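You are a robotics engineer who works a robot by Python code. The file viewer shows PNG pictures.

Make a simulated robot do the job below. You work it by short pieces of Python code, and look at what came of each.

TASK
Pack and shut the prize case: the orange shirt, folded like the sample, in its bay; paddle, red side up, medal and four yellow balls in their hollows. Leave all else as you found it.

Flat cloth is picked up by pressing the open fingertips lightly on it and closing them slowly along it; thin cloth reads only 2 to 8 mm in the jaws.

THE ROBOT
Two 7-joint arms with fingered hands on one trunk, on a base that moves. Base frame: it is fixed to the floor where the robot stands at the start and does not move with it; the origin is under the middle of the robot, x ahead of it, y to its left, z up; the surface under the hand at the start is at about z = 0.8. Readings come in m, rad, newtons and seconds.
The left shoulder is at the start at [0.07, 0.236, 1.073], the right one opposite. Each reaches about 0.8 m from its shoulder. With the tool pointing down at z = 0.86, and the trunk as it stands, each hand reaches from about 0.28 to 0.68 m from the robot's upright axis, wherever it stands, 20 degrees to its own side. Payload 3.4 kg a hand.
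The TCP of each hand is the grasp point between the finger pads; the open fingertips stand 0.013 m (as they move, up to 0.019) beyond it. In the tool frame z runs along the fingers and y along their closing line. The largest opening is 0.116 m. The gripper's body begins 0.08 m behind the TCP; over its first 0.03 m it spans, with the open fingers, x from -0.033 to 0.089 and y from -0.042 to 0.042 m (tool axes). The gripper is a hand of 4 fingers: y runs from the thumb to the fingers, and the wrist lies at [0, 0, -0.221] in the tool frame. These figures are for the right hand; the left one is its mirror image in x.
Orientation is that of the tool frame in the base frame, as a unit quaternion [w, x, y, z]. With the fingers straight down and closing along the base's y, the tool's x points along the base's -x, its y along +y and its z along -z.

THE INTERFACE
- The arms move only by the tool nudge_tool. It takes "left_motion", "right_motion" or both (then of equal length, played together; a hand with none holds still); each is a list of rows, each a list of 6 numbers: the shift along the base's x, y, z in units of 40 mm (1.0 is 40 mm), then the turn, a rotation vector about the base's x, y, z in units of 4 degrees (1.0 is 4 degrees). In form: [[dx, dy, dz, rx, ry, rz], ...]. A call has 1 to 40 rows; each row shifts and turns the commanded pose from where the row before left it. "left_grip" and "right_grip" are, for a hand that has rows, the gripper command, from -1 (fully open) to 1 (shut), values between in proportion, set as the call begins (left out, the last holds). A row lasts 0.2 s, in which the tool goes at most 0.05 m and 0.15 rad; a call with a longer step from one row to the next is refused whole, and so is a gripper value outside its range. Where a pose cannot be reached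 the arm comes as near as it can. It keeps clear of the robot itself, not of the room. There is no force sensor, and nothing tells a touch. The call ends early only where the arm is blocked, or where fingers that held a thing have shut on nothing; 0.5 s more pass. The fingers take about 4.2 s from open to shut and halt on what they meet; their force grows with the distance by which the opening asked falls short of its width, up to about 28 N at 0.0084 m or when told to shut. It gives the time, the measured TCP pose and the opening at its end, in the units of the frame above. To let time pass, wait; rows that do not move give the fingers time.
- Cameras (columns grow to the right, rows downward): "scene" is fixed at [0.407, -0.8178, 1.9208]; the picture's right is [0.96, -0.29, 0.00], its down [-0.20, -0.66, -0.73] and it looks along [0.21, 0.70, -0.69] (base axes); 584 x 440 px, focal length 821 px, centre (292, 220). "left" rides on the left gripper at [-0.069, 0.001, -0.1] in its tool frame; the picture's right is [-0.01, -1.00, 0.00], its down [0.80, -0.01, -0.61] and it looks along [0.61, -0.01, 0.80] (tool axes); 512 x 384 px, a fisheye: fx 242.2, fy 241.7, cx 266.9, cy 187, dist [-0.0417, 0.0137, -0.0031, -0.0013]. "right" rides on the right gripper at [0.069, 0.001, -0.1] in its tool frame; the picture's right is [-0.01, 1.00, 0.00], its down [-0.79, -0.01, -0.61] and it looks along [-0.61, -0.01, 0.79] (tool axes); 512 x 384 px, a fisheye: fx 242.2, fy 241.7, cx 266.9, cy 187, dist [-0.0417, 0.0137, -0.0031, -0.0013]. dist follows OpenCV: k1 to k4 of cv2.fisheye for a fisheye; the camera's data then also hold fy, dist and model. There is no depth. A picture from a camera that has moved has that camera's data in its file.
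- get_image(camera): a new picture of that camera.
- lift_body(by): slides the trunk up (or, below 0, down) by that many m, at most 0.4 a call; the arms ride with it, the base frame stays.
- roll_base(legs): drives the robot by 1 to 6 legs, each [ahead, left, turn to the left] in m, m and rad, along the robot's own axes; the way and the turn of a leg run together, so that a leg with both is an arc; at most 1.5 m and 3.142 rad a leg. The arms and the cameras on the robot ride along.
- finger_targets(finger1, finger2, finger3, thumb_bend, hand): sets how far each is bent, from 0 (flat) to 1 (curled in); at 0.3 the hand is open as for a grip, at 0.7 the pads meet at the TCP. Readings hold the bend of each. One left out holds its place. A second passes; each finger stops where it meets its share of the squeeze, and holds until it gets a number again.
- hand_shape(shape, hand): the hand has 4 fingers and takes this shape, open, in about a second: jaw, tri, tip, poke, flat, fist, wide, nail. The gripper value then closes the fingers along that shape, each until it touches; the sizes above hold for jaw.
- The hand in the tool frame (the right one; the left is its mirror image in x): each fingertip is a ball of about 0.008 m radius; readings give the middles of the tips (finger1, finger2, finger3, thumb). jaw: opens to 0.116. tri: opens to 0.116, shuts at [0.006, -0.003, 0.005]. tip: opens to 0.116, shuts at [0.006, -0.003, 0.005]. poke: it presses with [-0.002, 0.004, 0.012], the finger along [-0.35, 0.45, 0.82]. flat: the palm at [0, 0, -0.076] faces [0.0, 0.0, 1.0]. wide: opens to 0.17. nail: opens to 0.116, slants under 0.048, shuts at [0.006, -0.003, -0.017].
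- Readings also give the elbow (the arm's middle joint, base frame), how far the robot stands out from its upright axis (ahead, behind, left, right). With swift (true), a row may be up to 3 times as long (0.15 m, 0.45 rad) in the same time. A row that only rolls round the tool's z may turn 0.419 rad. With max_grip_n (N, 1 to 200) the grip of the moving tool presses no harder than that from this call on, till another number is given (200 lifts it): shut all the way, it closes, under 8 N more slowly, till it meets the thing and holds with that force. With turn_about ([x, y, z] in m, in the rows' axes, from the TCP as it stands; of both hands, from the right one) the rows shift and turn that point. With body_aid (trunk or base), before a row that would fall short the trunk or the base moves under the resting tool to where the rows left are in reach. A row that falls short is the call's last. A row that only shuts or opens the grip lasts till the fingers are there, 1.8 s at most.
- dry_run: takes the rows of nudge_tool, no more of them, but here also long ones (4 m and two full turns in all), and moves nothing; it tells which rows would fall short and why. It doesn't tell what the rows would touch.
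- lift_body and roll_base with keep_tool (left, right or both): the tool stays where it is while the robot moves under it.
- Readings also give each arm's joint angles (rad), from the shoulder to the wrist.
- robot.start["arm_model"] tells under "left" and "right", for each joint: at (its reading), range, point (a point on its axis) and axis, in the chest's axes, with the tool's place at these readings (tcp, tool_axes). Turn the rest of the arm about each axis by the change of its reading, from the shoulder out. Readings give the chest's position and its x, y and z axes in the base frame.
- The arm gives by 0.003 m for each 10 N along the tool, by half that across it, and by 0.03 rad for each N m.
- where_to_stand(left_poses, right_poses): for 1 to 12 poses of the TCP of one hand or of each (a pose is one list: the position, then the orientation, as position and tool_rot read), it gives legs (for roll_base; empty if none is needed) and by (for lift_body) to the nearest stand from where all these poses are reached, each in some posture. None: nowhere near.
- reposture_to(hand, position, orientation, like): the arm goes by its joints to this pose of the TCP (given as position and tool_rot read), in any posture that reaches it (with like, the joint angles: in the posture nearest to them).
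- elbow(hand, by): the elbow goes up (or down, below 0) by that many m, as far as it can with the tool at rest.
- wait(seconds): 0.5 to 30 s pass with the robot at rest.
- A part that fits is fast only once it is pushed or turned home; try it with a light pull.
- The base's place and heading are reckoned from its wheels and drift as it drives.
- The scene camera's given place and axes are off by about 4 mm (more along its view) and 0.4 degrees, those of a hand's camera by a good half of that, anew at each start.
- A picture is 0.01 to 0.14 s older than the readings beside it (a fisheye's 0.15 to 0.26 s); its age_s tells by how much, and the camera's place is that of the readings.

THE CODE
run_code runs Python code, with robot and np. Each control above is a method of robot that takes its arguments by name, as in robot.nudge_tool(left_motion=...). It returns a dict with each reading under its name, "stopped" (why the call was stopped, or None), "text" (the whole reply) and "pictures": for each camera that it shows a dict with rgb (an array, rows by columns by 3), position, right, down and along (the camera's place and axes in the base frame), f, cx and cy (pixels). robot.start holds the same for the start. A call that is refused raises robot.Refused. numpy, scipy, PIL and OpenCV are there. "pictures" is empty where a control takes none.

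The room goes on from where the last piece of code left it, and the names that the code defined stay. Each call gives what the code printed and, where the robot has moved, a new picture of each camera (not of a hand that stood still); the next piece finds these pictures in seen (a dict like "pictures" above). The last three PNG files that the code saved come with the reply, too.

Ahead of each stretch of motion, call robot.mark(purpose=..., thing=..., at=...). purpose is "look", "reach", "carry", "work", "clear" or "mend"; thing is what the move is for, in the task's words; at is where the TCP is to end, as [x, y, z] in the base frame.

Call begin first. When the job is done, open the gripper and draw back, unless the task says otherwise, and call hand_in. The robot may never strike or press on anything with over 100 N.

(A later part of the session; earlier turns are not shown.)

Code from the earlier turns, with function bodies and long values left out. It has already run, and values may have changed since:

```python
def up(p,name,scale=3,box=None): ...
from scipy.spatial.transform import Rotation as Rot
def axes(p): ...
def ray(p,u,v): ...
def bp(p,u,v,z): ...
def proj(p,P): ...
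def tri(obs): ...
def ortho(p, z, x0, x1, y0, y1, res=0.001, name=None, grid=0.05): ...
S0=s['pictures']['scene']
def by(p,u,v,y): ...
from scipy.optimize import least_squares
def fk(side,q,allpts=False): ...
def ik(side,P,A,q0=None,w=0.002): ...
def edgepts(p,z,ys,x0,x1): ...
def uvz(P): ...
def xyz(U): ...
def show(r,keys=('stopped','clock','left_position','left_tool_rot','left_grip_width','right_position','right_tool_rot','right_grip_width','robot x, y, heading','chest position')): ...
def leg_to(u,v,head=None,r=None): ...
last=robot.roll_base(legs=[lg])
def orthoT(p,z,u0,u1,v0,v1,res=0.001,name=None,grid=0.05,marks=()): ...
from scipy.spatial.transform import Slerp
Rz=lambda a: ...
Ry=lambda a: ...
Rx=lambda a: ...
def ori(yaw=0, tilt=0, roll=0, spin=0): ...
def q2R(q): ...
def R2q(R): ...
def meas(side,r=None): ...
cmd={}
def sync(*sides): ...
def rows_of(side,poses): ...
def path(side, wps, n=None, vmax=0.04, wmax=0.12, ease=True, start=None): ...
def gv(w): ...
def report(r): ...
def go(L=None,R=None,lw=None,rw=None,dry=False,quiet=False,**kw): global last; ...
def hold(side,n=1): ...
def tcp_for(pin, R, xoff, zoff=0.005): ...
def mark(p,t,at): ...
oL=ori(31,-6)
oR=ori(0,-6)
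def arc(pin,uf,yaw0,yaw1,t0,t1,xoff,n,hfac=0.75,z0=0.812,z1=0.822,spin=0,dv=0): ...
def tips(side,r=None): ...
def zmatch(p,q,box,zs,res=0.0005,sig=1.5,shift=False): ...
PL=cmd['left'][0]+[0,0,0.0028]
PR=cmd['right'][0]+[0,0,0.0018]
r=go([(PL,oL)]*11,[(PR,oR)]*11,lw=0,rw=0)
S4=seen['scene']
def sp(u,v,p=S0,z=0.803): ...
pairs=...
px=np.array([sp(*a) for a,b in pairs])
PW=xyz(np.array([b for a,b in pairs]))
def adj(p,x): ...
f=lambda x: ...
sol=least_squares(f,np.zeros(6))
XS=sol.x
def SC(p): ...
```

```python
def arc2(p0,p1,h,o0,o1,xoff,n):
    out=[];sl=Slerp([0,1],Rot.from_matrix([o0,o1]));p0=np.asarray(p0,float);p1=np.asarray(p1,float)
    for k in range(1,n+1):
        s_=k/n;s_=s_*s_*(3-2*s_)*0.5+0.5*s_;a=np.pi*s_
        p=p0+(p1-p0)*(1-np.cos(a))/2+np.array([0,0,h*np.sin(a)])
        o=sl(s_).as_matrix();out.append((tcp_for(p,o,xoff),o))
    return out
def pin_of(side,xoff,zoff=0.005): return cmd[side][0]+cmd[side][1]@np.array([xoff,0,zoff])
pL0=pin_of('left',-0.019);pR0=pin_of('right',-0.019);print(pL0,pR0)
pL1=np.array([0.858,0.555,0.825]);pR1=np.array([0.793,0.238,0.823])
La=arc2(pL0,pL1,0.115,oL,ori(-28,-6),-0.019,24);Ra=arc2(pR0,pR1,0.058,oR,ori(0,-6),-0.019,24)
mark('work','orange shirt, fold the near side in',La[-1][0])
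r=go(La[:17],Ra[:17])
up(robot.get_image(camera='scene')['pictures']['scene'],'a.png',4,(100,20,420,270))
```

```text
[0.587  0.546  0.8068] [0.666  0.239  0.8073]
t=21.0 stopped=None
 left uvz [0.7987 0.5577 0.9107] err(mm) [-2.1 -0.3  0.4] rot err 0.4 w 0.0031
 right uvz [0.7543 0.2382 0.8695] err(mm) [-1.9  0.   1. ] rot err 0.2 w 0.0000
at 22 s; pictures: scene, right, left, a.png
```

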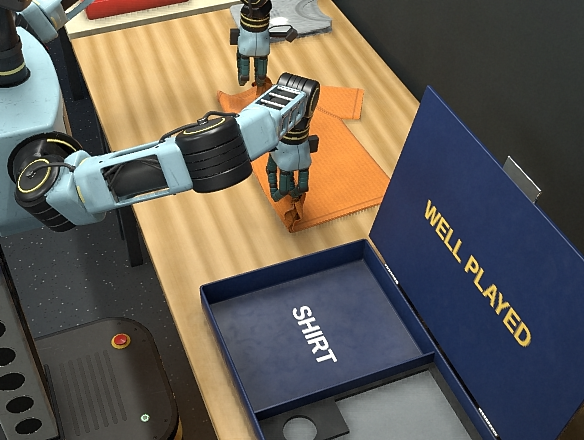

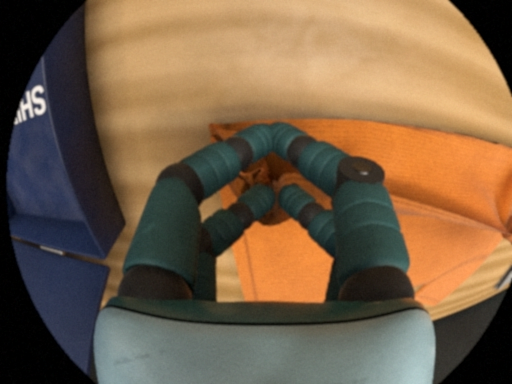

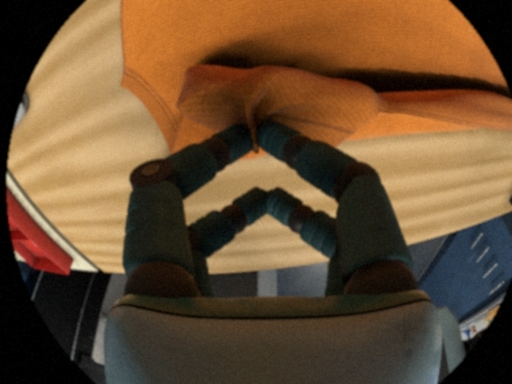

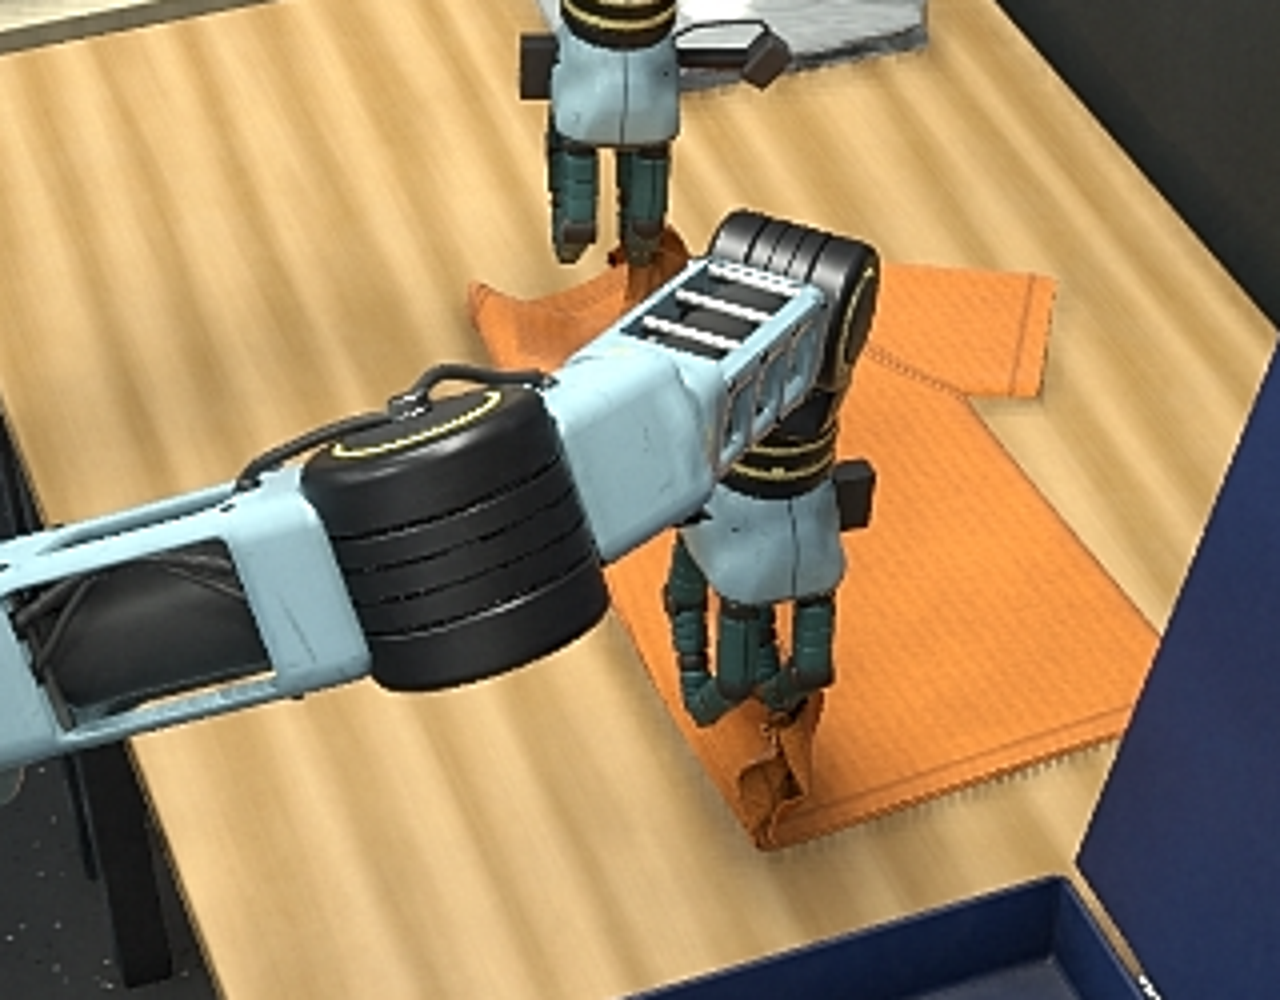

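```python
def avg(cam,n=4):
    ps=[robot.get_image(camera=cam)['pictures'][cam] for _ in range(n)]
    p=dict(ps[-1]);p['rgb']=np.clip(np.mean([q['rgb'].astype(float) for q in ps],0)+0.5,0,255).astype(np.uint8);return p
S5,R5,L5=avg('scene'),avg('right'),avg('left')
up(S5,'a.png',12,(250,170,340,245))
orthoT(R5,0.804,0.6,1.05,0.1,0.75,0.0006,'b.png');
orthoT(L5,0.804,0.6,1.0,0.1,0.75,0.0006,'c.png');
print(last['clock'])
```

```text
21.0
at 27 s; pictures: a.png, b.png, c.png
```

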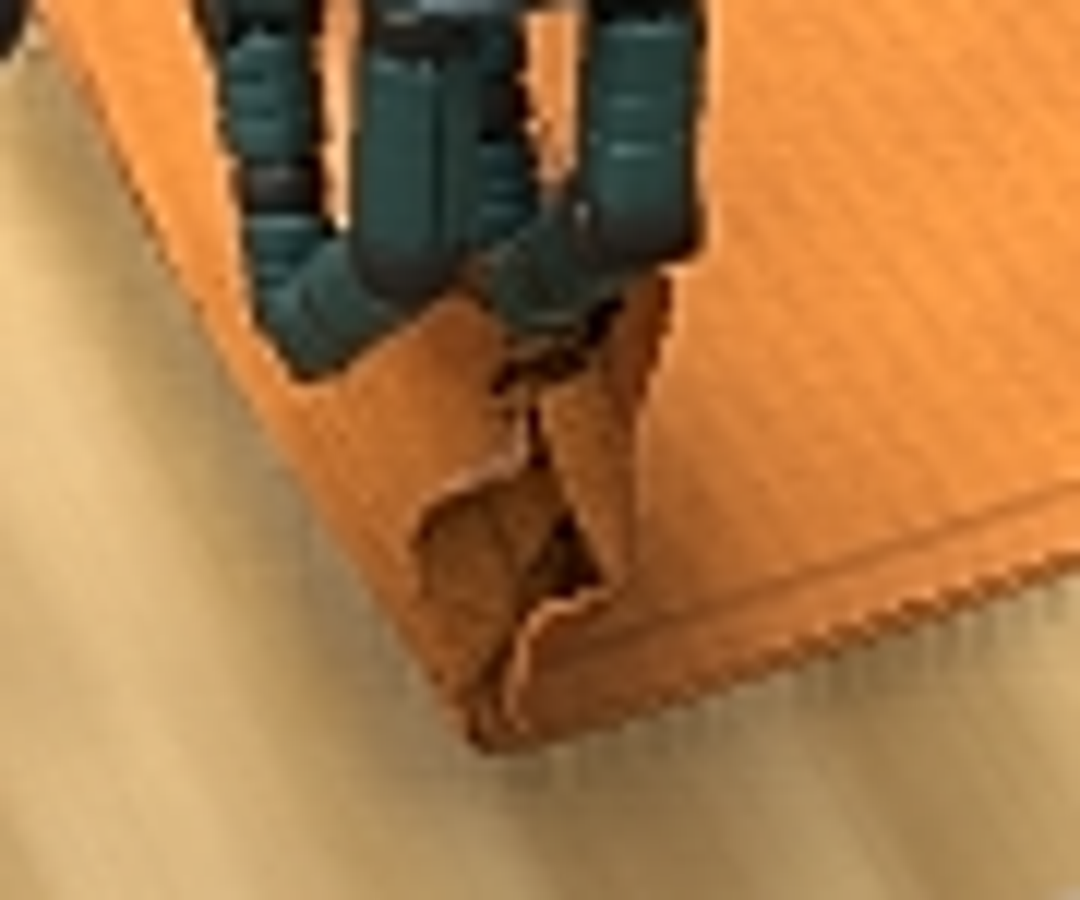

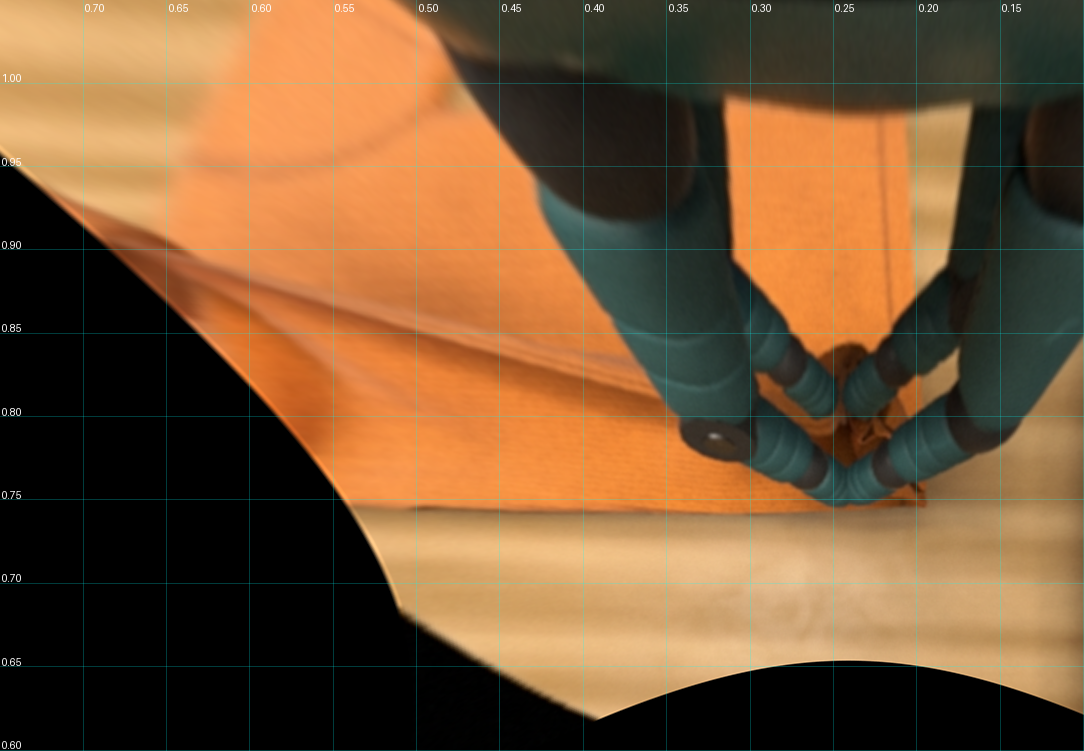

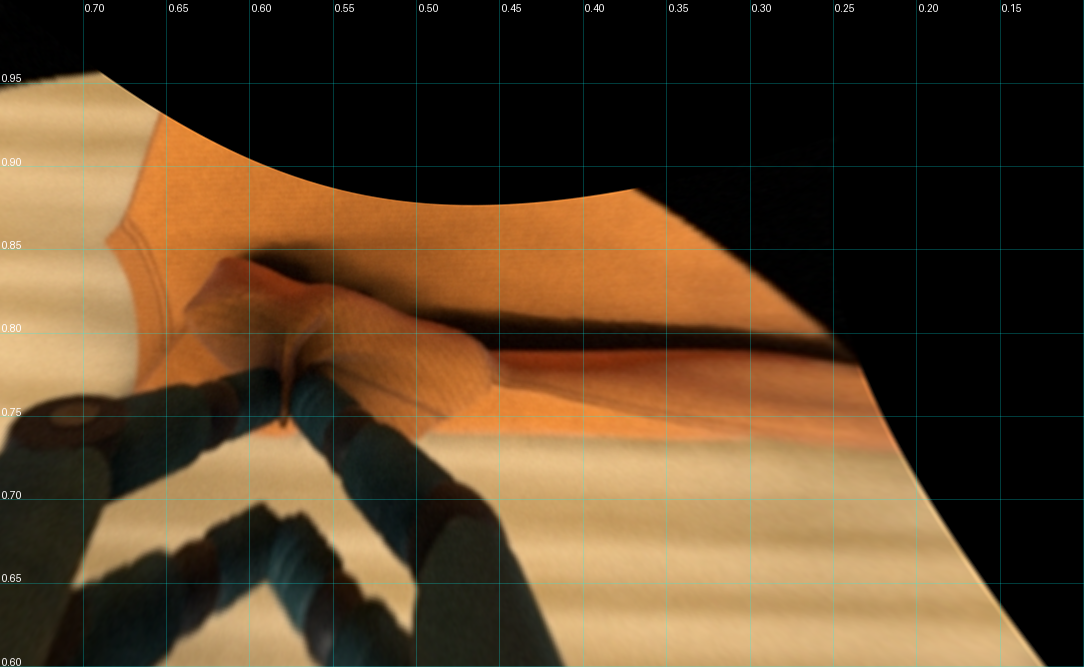

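```python
oLm=ori(-15,-6)
Lp=path('left',[(tcp_for([0.768,0.555,0.885],oLm,-0.019),oLm)],n=6)
Rp=path('right',[(tcp_for([0.742,0.238,0.846],oR,-0.019),oR)],n=6)
r=go(Lp,Rp)
def look(z=0.804,box=(0.55,1.1,0.1,0.8),res=0.0007,cams=('scene','right','left')):
    for c,n in zip(cams,'abc'):
        p=robot.get_image(camera=c)['pictures'][c]
        globals()['P_'+c]=p
        orthoT(SC(p) if c=='scene' else p,z,*box,res,n+'.png')
look()
```

```text
t=30.9 stopped=None
 left uvz [0.7484 0.5597 0.8924] err(mm) [-1.8 -0.   0.4] rot err 0.2 w 0.0031
 right uvz [0.7222 0.2378 0.8532] err(mm) [-1.4 -0.2  0.2] rot err 0.2 w 0.0000
at 33 s; pictures: scene, right, left, a.png, b.png, c.png
```

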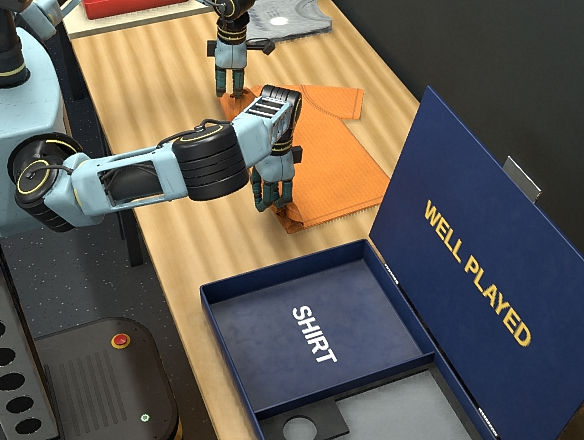

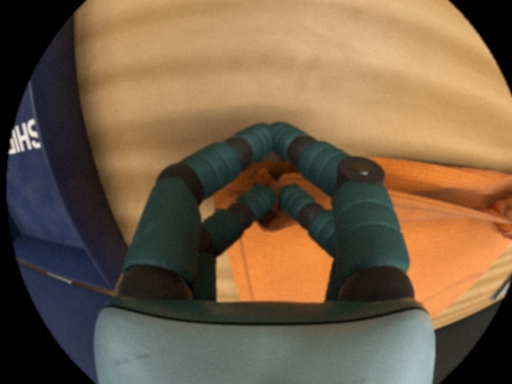

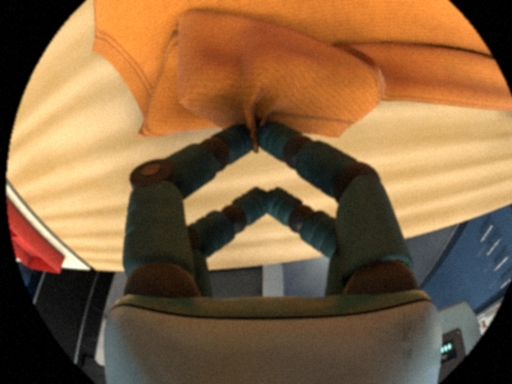

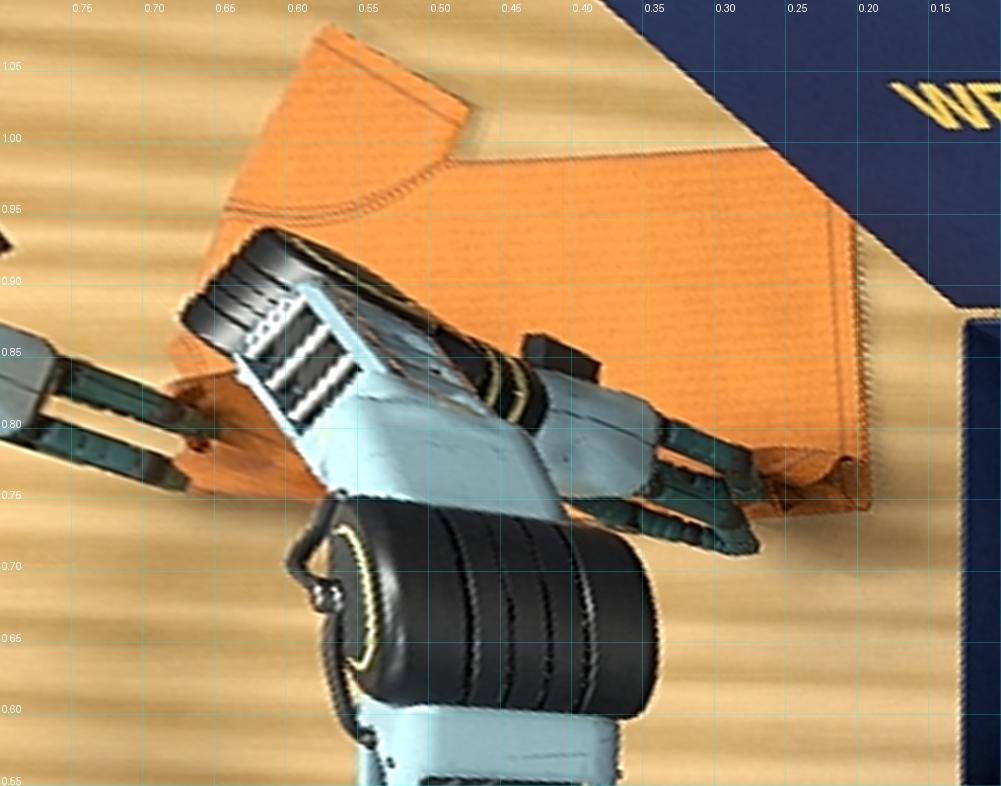

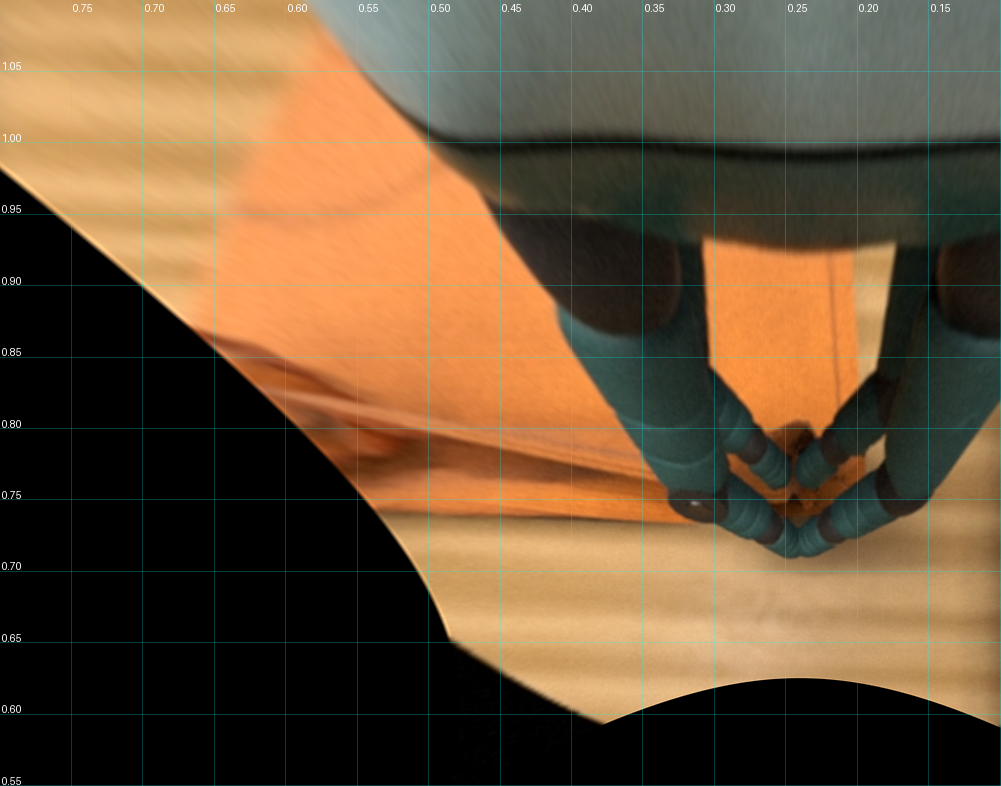

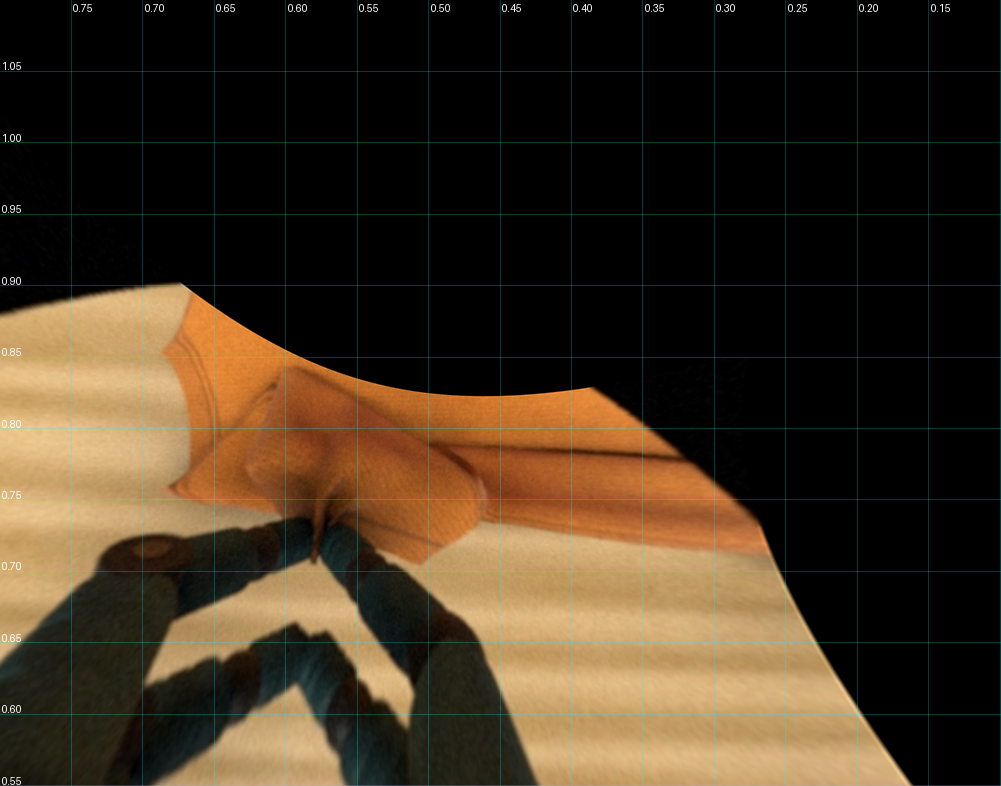

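```python
def pw(p,o,xoff=-0.019): return (tcp_for(p,o,xoff),o)
o0=ori(0,-6)
Lp=path('left',[pw([0.722,0.555,0.970],o0),pw([0.704,0.555,0.953],o0)],n=10)
Rp=path('right',[pw([0.730,0.238,0.886],oR),pw([0.718,0.238,0.873],oR)],n=10)
r=go(Lp,Rp)
look()
```

```text
t=37.7 stopped=None
 left uvz [0.6841 0.5552 0.9606] err(mm) [-1.5  0.2  0.6] rot err 0.2 w 0.0031
 right uvz [0.6983 0.238  0.8811] err(mm) [-1.3  0.   1.1] rot err 0.2 w 0.0000
at 40 s; pictures: scene, right, left, a.png, b.png, c.png
```

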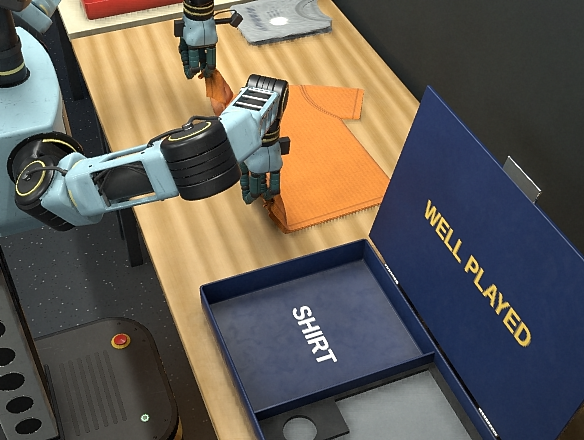

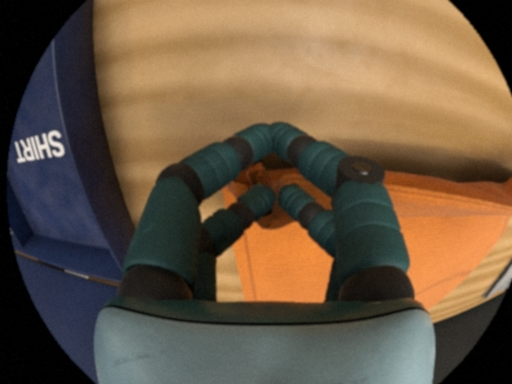

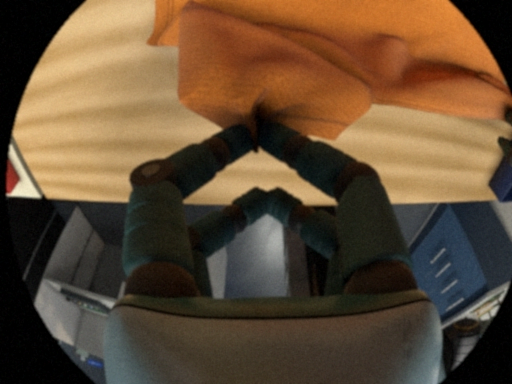

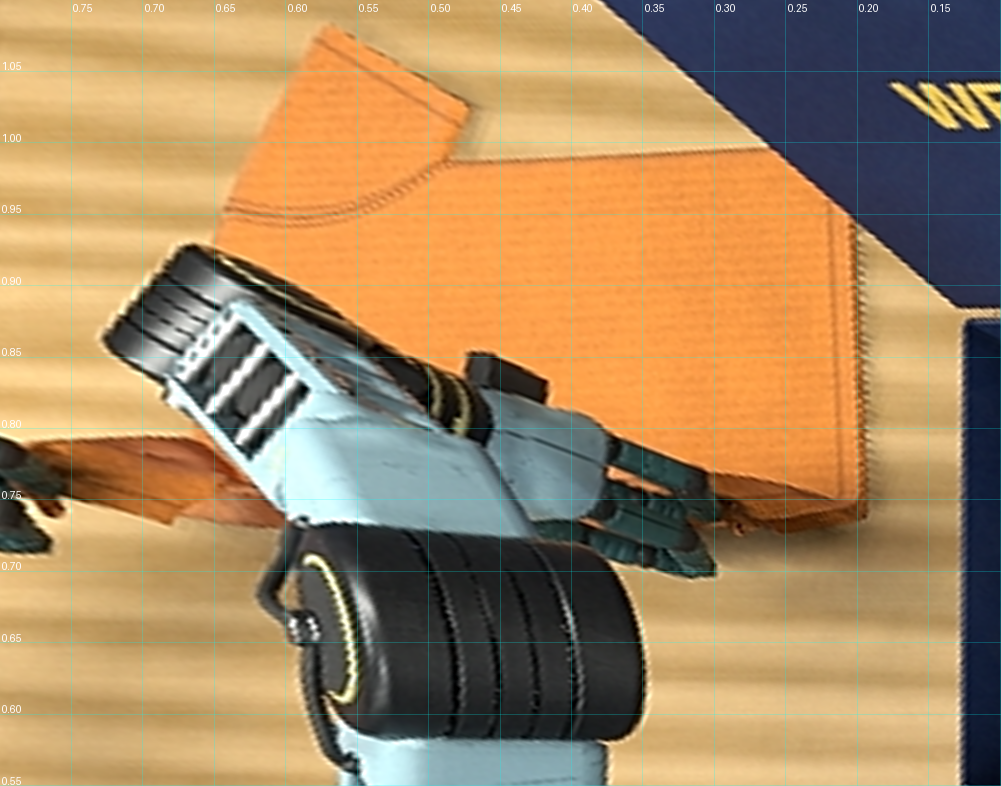

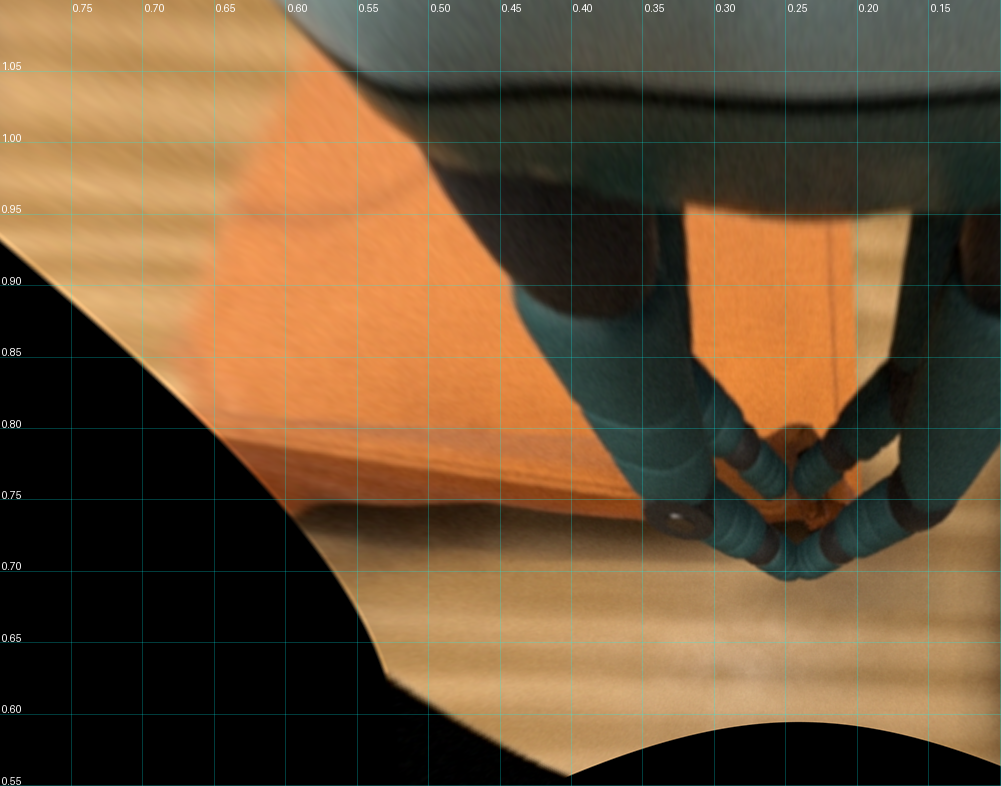

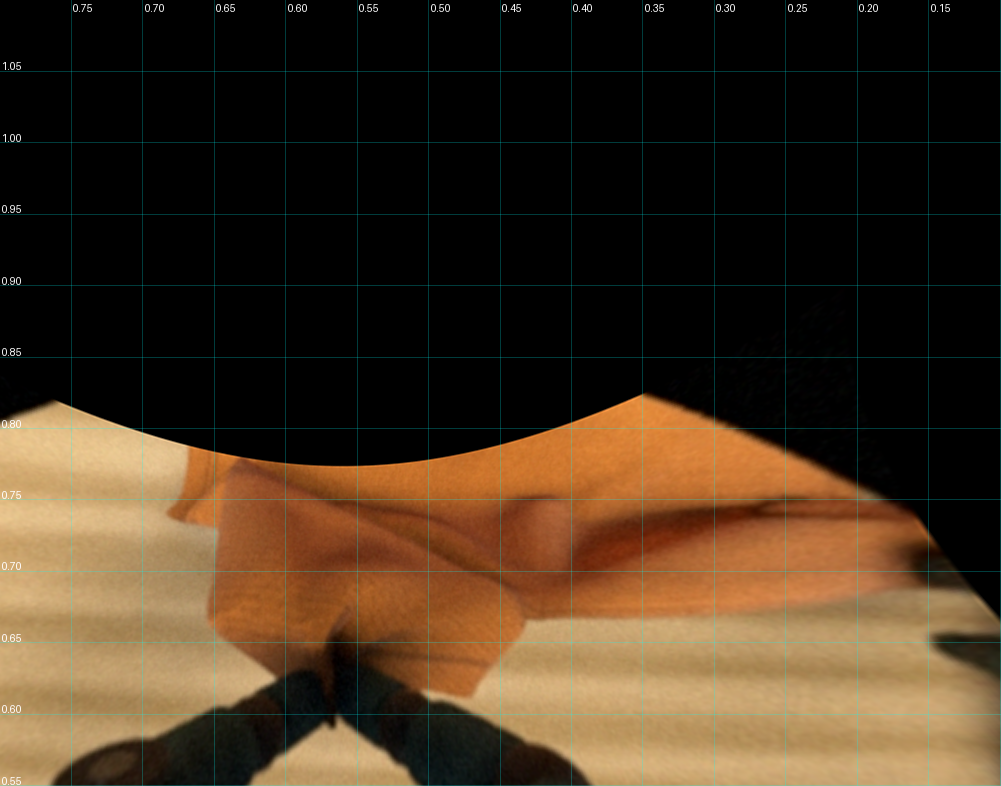

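```python
Lp=path('left',[pw([0.672,0.553,0.900],ori(8,-6)),pw([0.735,0.555,0.899],ori(-8,-6)),pw([0.80,0.557,0.836],ori(-25,-6))],n=21,vmax=0.02)
Rp=path('right',[pw([0.696,0.238,0.840],oR),pw([0.738,0.238,0.842],oR),pw([0.762,0.238,0.823],oR)],n=21,vmax=0.02)
r=go(Lp,Rp)
look()
```

```text
t=46.6 stopped=None
 left uvz [0.7811 0.5649 0.8436] err(mm) [-2.3  0.1  0.6] rot err 0.4 w 0.0033
 right uvz [0.7424 0.2377 0.8314] err(mm) [-1.3 -0.3  1.4] rot err 0.2 w 0.0000
at 49 s; pictures: scene, right, left, a.png, b.png, c.png
```

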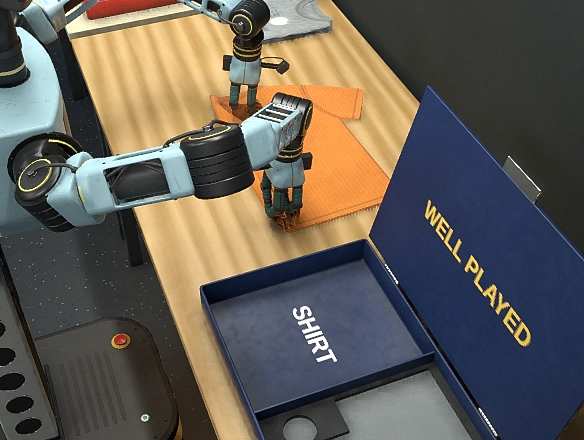

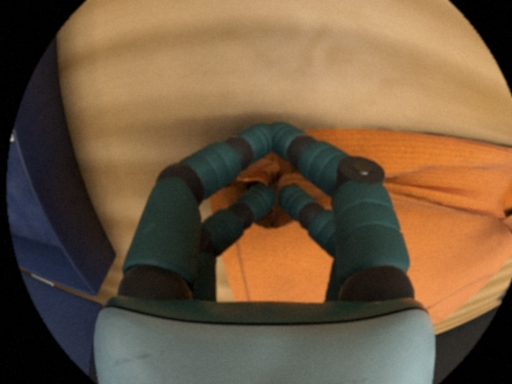

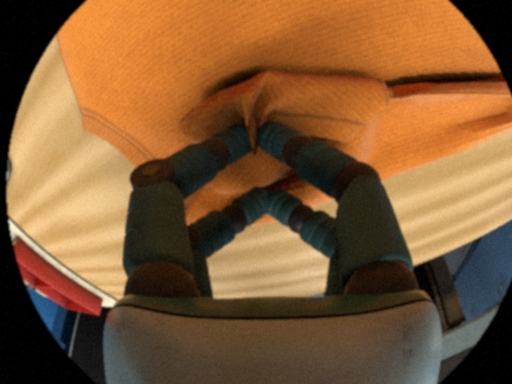

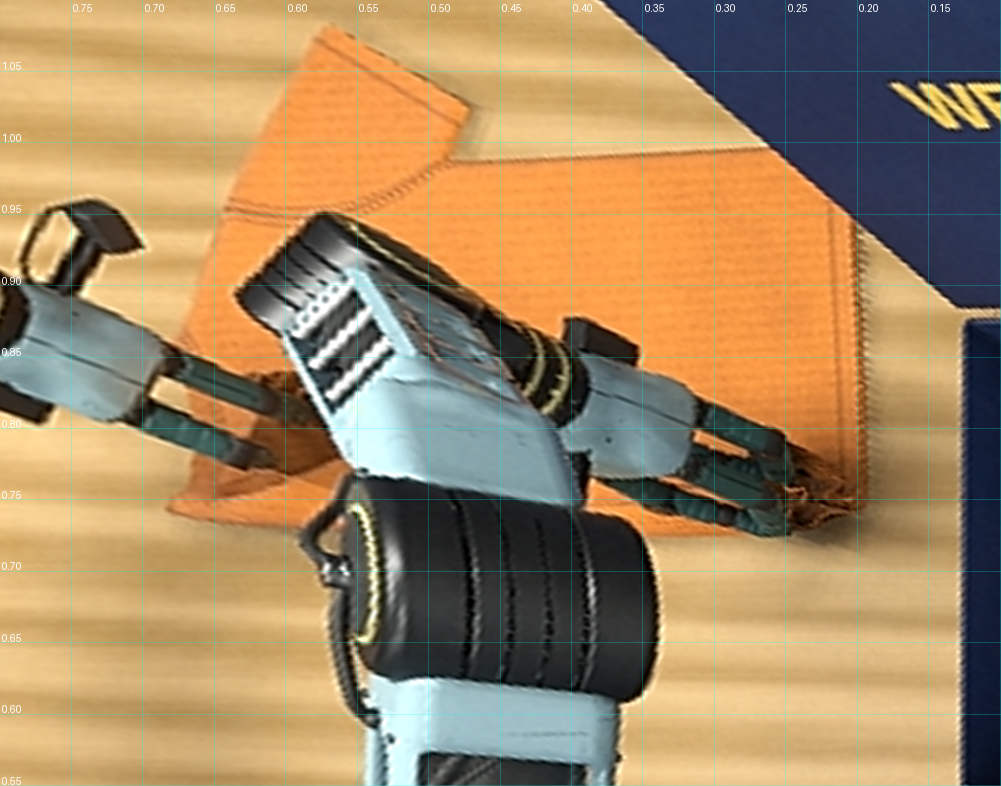

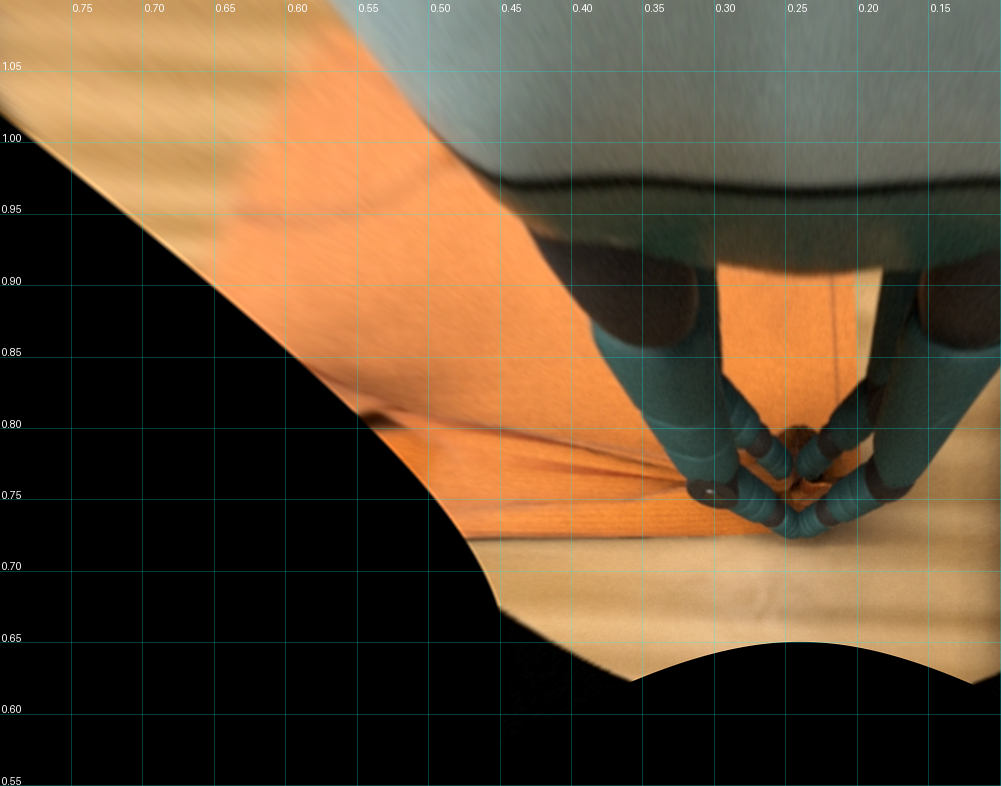

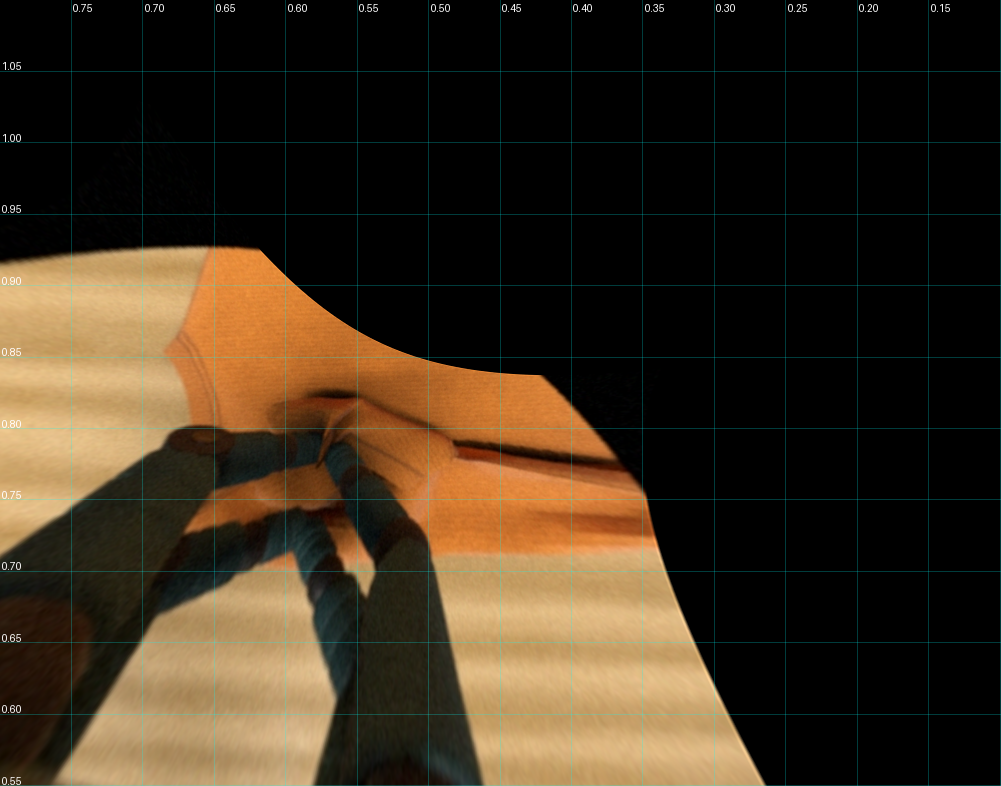

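```python
lg=leg_to(0.385,0.39);print(lg,uvz([*last['robot x, y, heading'][:2],0]))
last=robot.roll_base(legs=[lg],keep_tool='both');report(last);print(last['text'])
```

```text
[0.11732119671642761, 0.0013106412986356797, -0.0073515312782750225] [0.2677 0.3883 0.    ]
t=53.8 stopped=None
 left uvz [0.7798 0.5649 0.8438] err(mm) [-3.6  0.1  0.8] rot err 0.2 w 0.0033
 right uvz [0.7407 0.2379 0.8314] err(mm) [-3.  -0.1  1.4] rot err 0.3 w 0.0000
clock: 53.8
left_position: [0.7292, 0.6288, 0.8438]
left_tool_rot: [-0.051, 0.176, 0.983, 0.009]
left_grip_width: 0.0033
left_shape: jaw
left_bend: [0.66, 0.72, 0.73, 0.7]
left_fingertips: [[-0.0195, 0.0142, 0.0033], [0.0187, 0.0053, -0.0007], [0.0185, -0.0046, -0.0009], [-0.0199, -0.0005, 0.0039]]
left_joint angles: [2.014, 0.805, -2.086, 2.051, -1.312, 1.351, -0.887]
left_elbow: [0.58, 0.861, 1.149]
right_position: [0.7179, 0.2997, 0.8314]
right_tool_rot: [-0.05, -0.044, 0.998, -0.002]
right_grip_width: 0.0
right_shape: jaw
right_bend: [0.7, 0.66, 0.73, 0.7]
right_fingertips: [[0.0194, 0.007, 0.0074], [-0.0186, 0.014, 0.0041], [-0.0189, -0.0015, 0.004], [0.0187, -0.0022, 0.0045]]
right_joint angles: [2.199, 0.731, -2.302, 2.19, -1.23, 1.131, 2.752]
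right_elbow: [0.641, 0.044, 1.1849]
trunk travel left (down, up): [-0.579, 0.361]
robot x, y, heading: [0.3518, 0.4234, 0.083]
stands out: [0.5, 0.26, 0.49, 0.48]
chest position: [0.3537, 0.425, 1.0727]
chest axes: [[0.9967, 0.0812, -0.0024], [-0.0812, 0.9967, -0.0001], [0.0024, 0.0003, 1.0]]
at 54 s; pictures: scene
```

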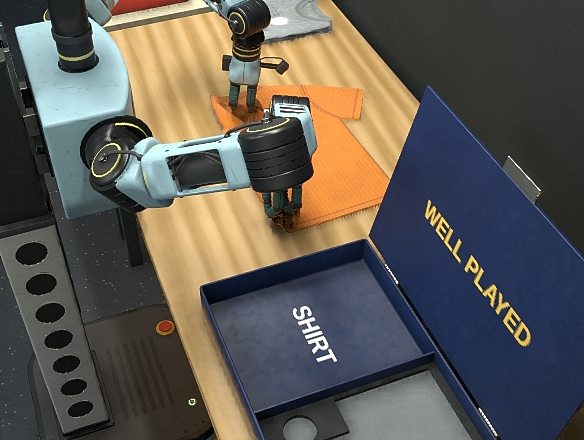

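```python
Lp=path('left',[pw([0.812,0.558,0.841],ori(-27,-25)),pw([0.826,0.56,0.842],ori(-28,-44))],n=9)
Rp=path('right',[pw([0.769,0.238,0.828],ori(0,-30)),pw([0.778,0.238,0.829],ori(0,-52))],n=9)
d=go(Lp,Rp,dry=True)
if 'every row is in reach' in d['text']:
    r=go(Lp,Rp)
    up(robot.get_image(camera='scene')['pictures']['scene'],'a.png',5,(170,50,400,250))
```

```text
every row is in reach
left fingertips at the last pose, as now bent (base frame): [[0.779, 0.64, 0.844], [0.753, 0.641, 0.874], [0.749, 0.633, 0.874], [0.773, 0.626, 0.843]]
right fingertips at the last pose, as now bent (base frame): [[0.727, 0.307, 0.859], [0.752, 0.317, 0.831], [0.753, 0.301, 0.831], [0.729, 0.299, 0.86]]
t=58.6 stopped=None
 left uvz [0.8136 0.564  0.8599] err(mm) [-3.4 -0.8  1.1] rot err 0.5 w 0.0033
 right uvz [0.7673 0.238  0.8482] err(mm) [-3.  -0.   1.1] rot err 0.3 w 0.0000
at 59 s; pictures: scene, right, left, a.png
```

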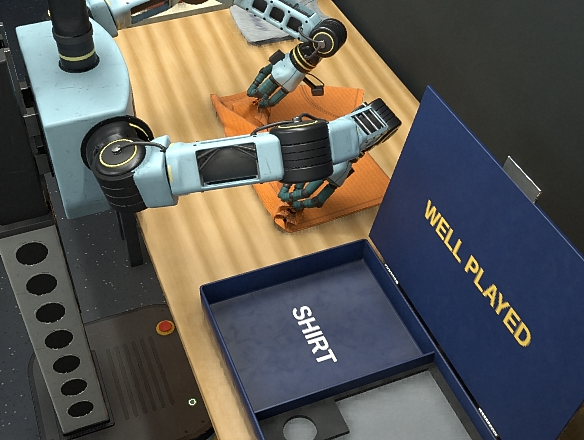

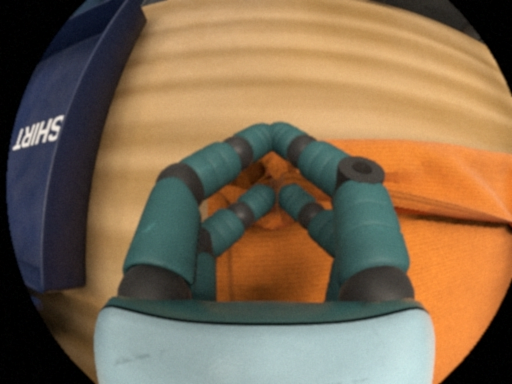

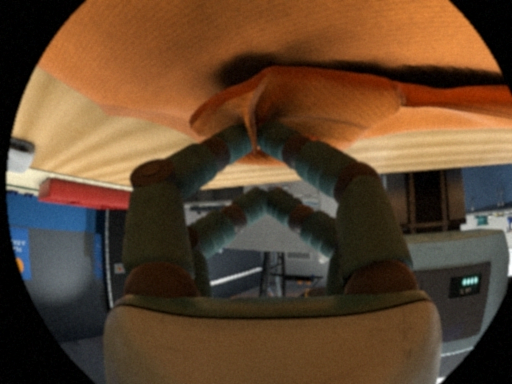

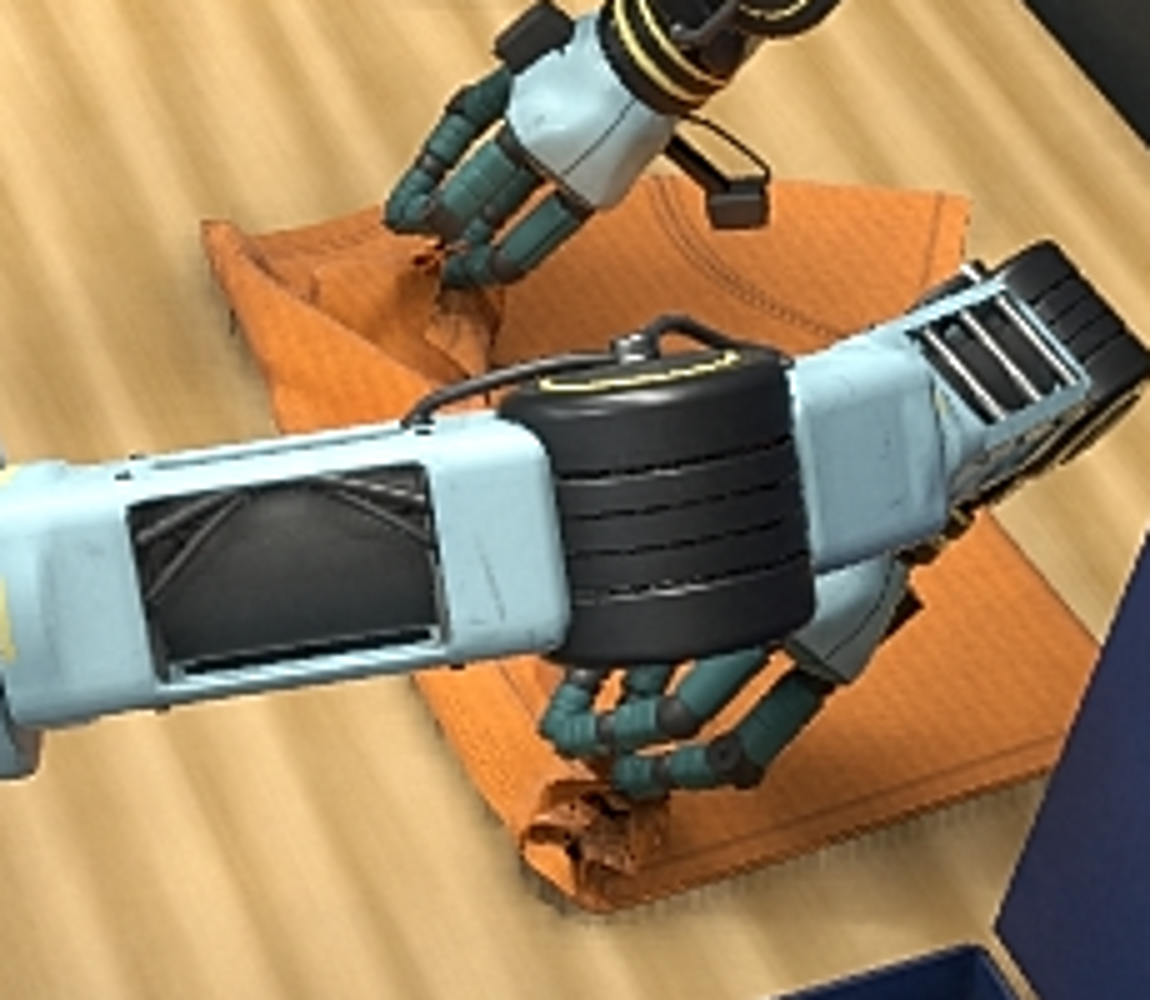

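```python
Lp=path('left',[pw([0.864,0.56,0.826],ori(-26,-36))],n=7)
Rp=path('right',[pw([0.790,0.236,0.821],ori(0,-54))],n=7)
d=go(Lp,Rp,dry=True)
if 'every row is in reach' in d['text']:
    r=go(Lp,Rp)
    p=robot.get_image(camera='scene')['pictures']['scene'];up(p,'a.png',5,(170,50,400,250));orthoT(SC(p),0.804,0.55,1.1,0.1,0.8,0.0007,'b.png')
```

```text
every row is in reach
left fingertips at the last pose, as now bent (base frame): [[0.816, 0.643, 0.829], [0.787, 0.645, 0.854], [0.783, 0.637, 0.854], [0.812, 0.629, 0.828]]
right fingertips at the last pose, as now bent (base frame): [[0.74, 0.306, 0.852], [0.764, 0.315, 0.823], [0.765, 0.299, 0.823], [0.742, 0.297, 0.853]]
t=63.1 stopped=None
 left uvz [0.8494 0.5647 0.8425] err(mm) [-3.4 -0.7  1.3] rot err 0.2 w 0.0033
 right uvz [0.78   0.2359 0.8405] err(mm) [-2.8 -0.1  1.2] rot err 0.5 w 0.0000
at 64 s; pictures: scene, right, left, a.png, b.png
```

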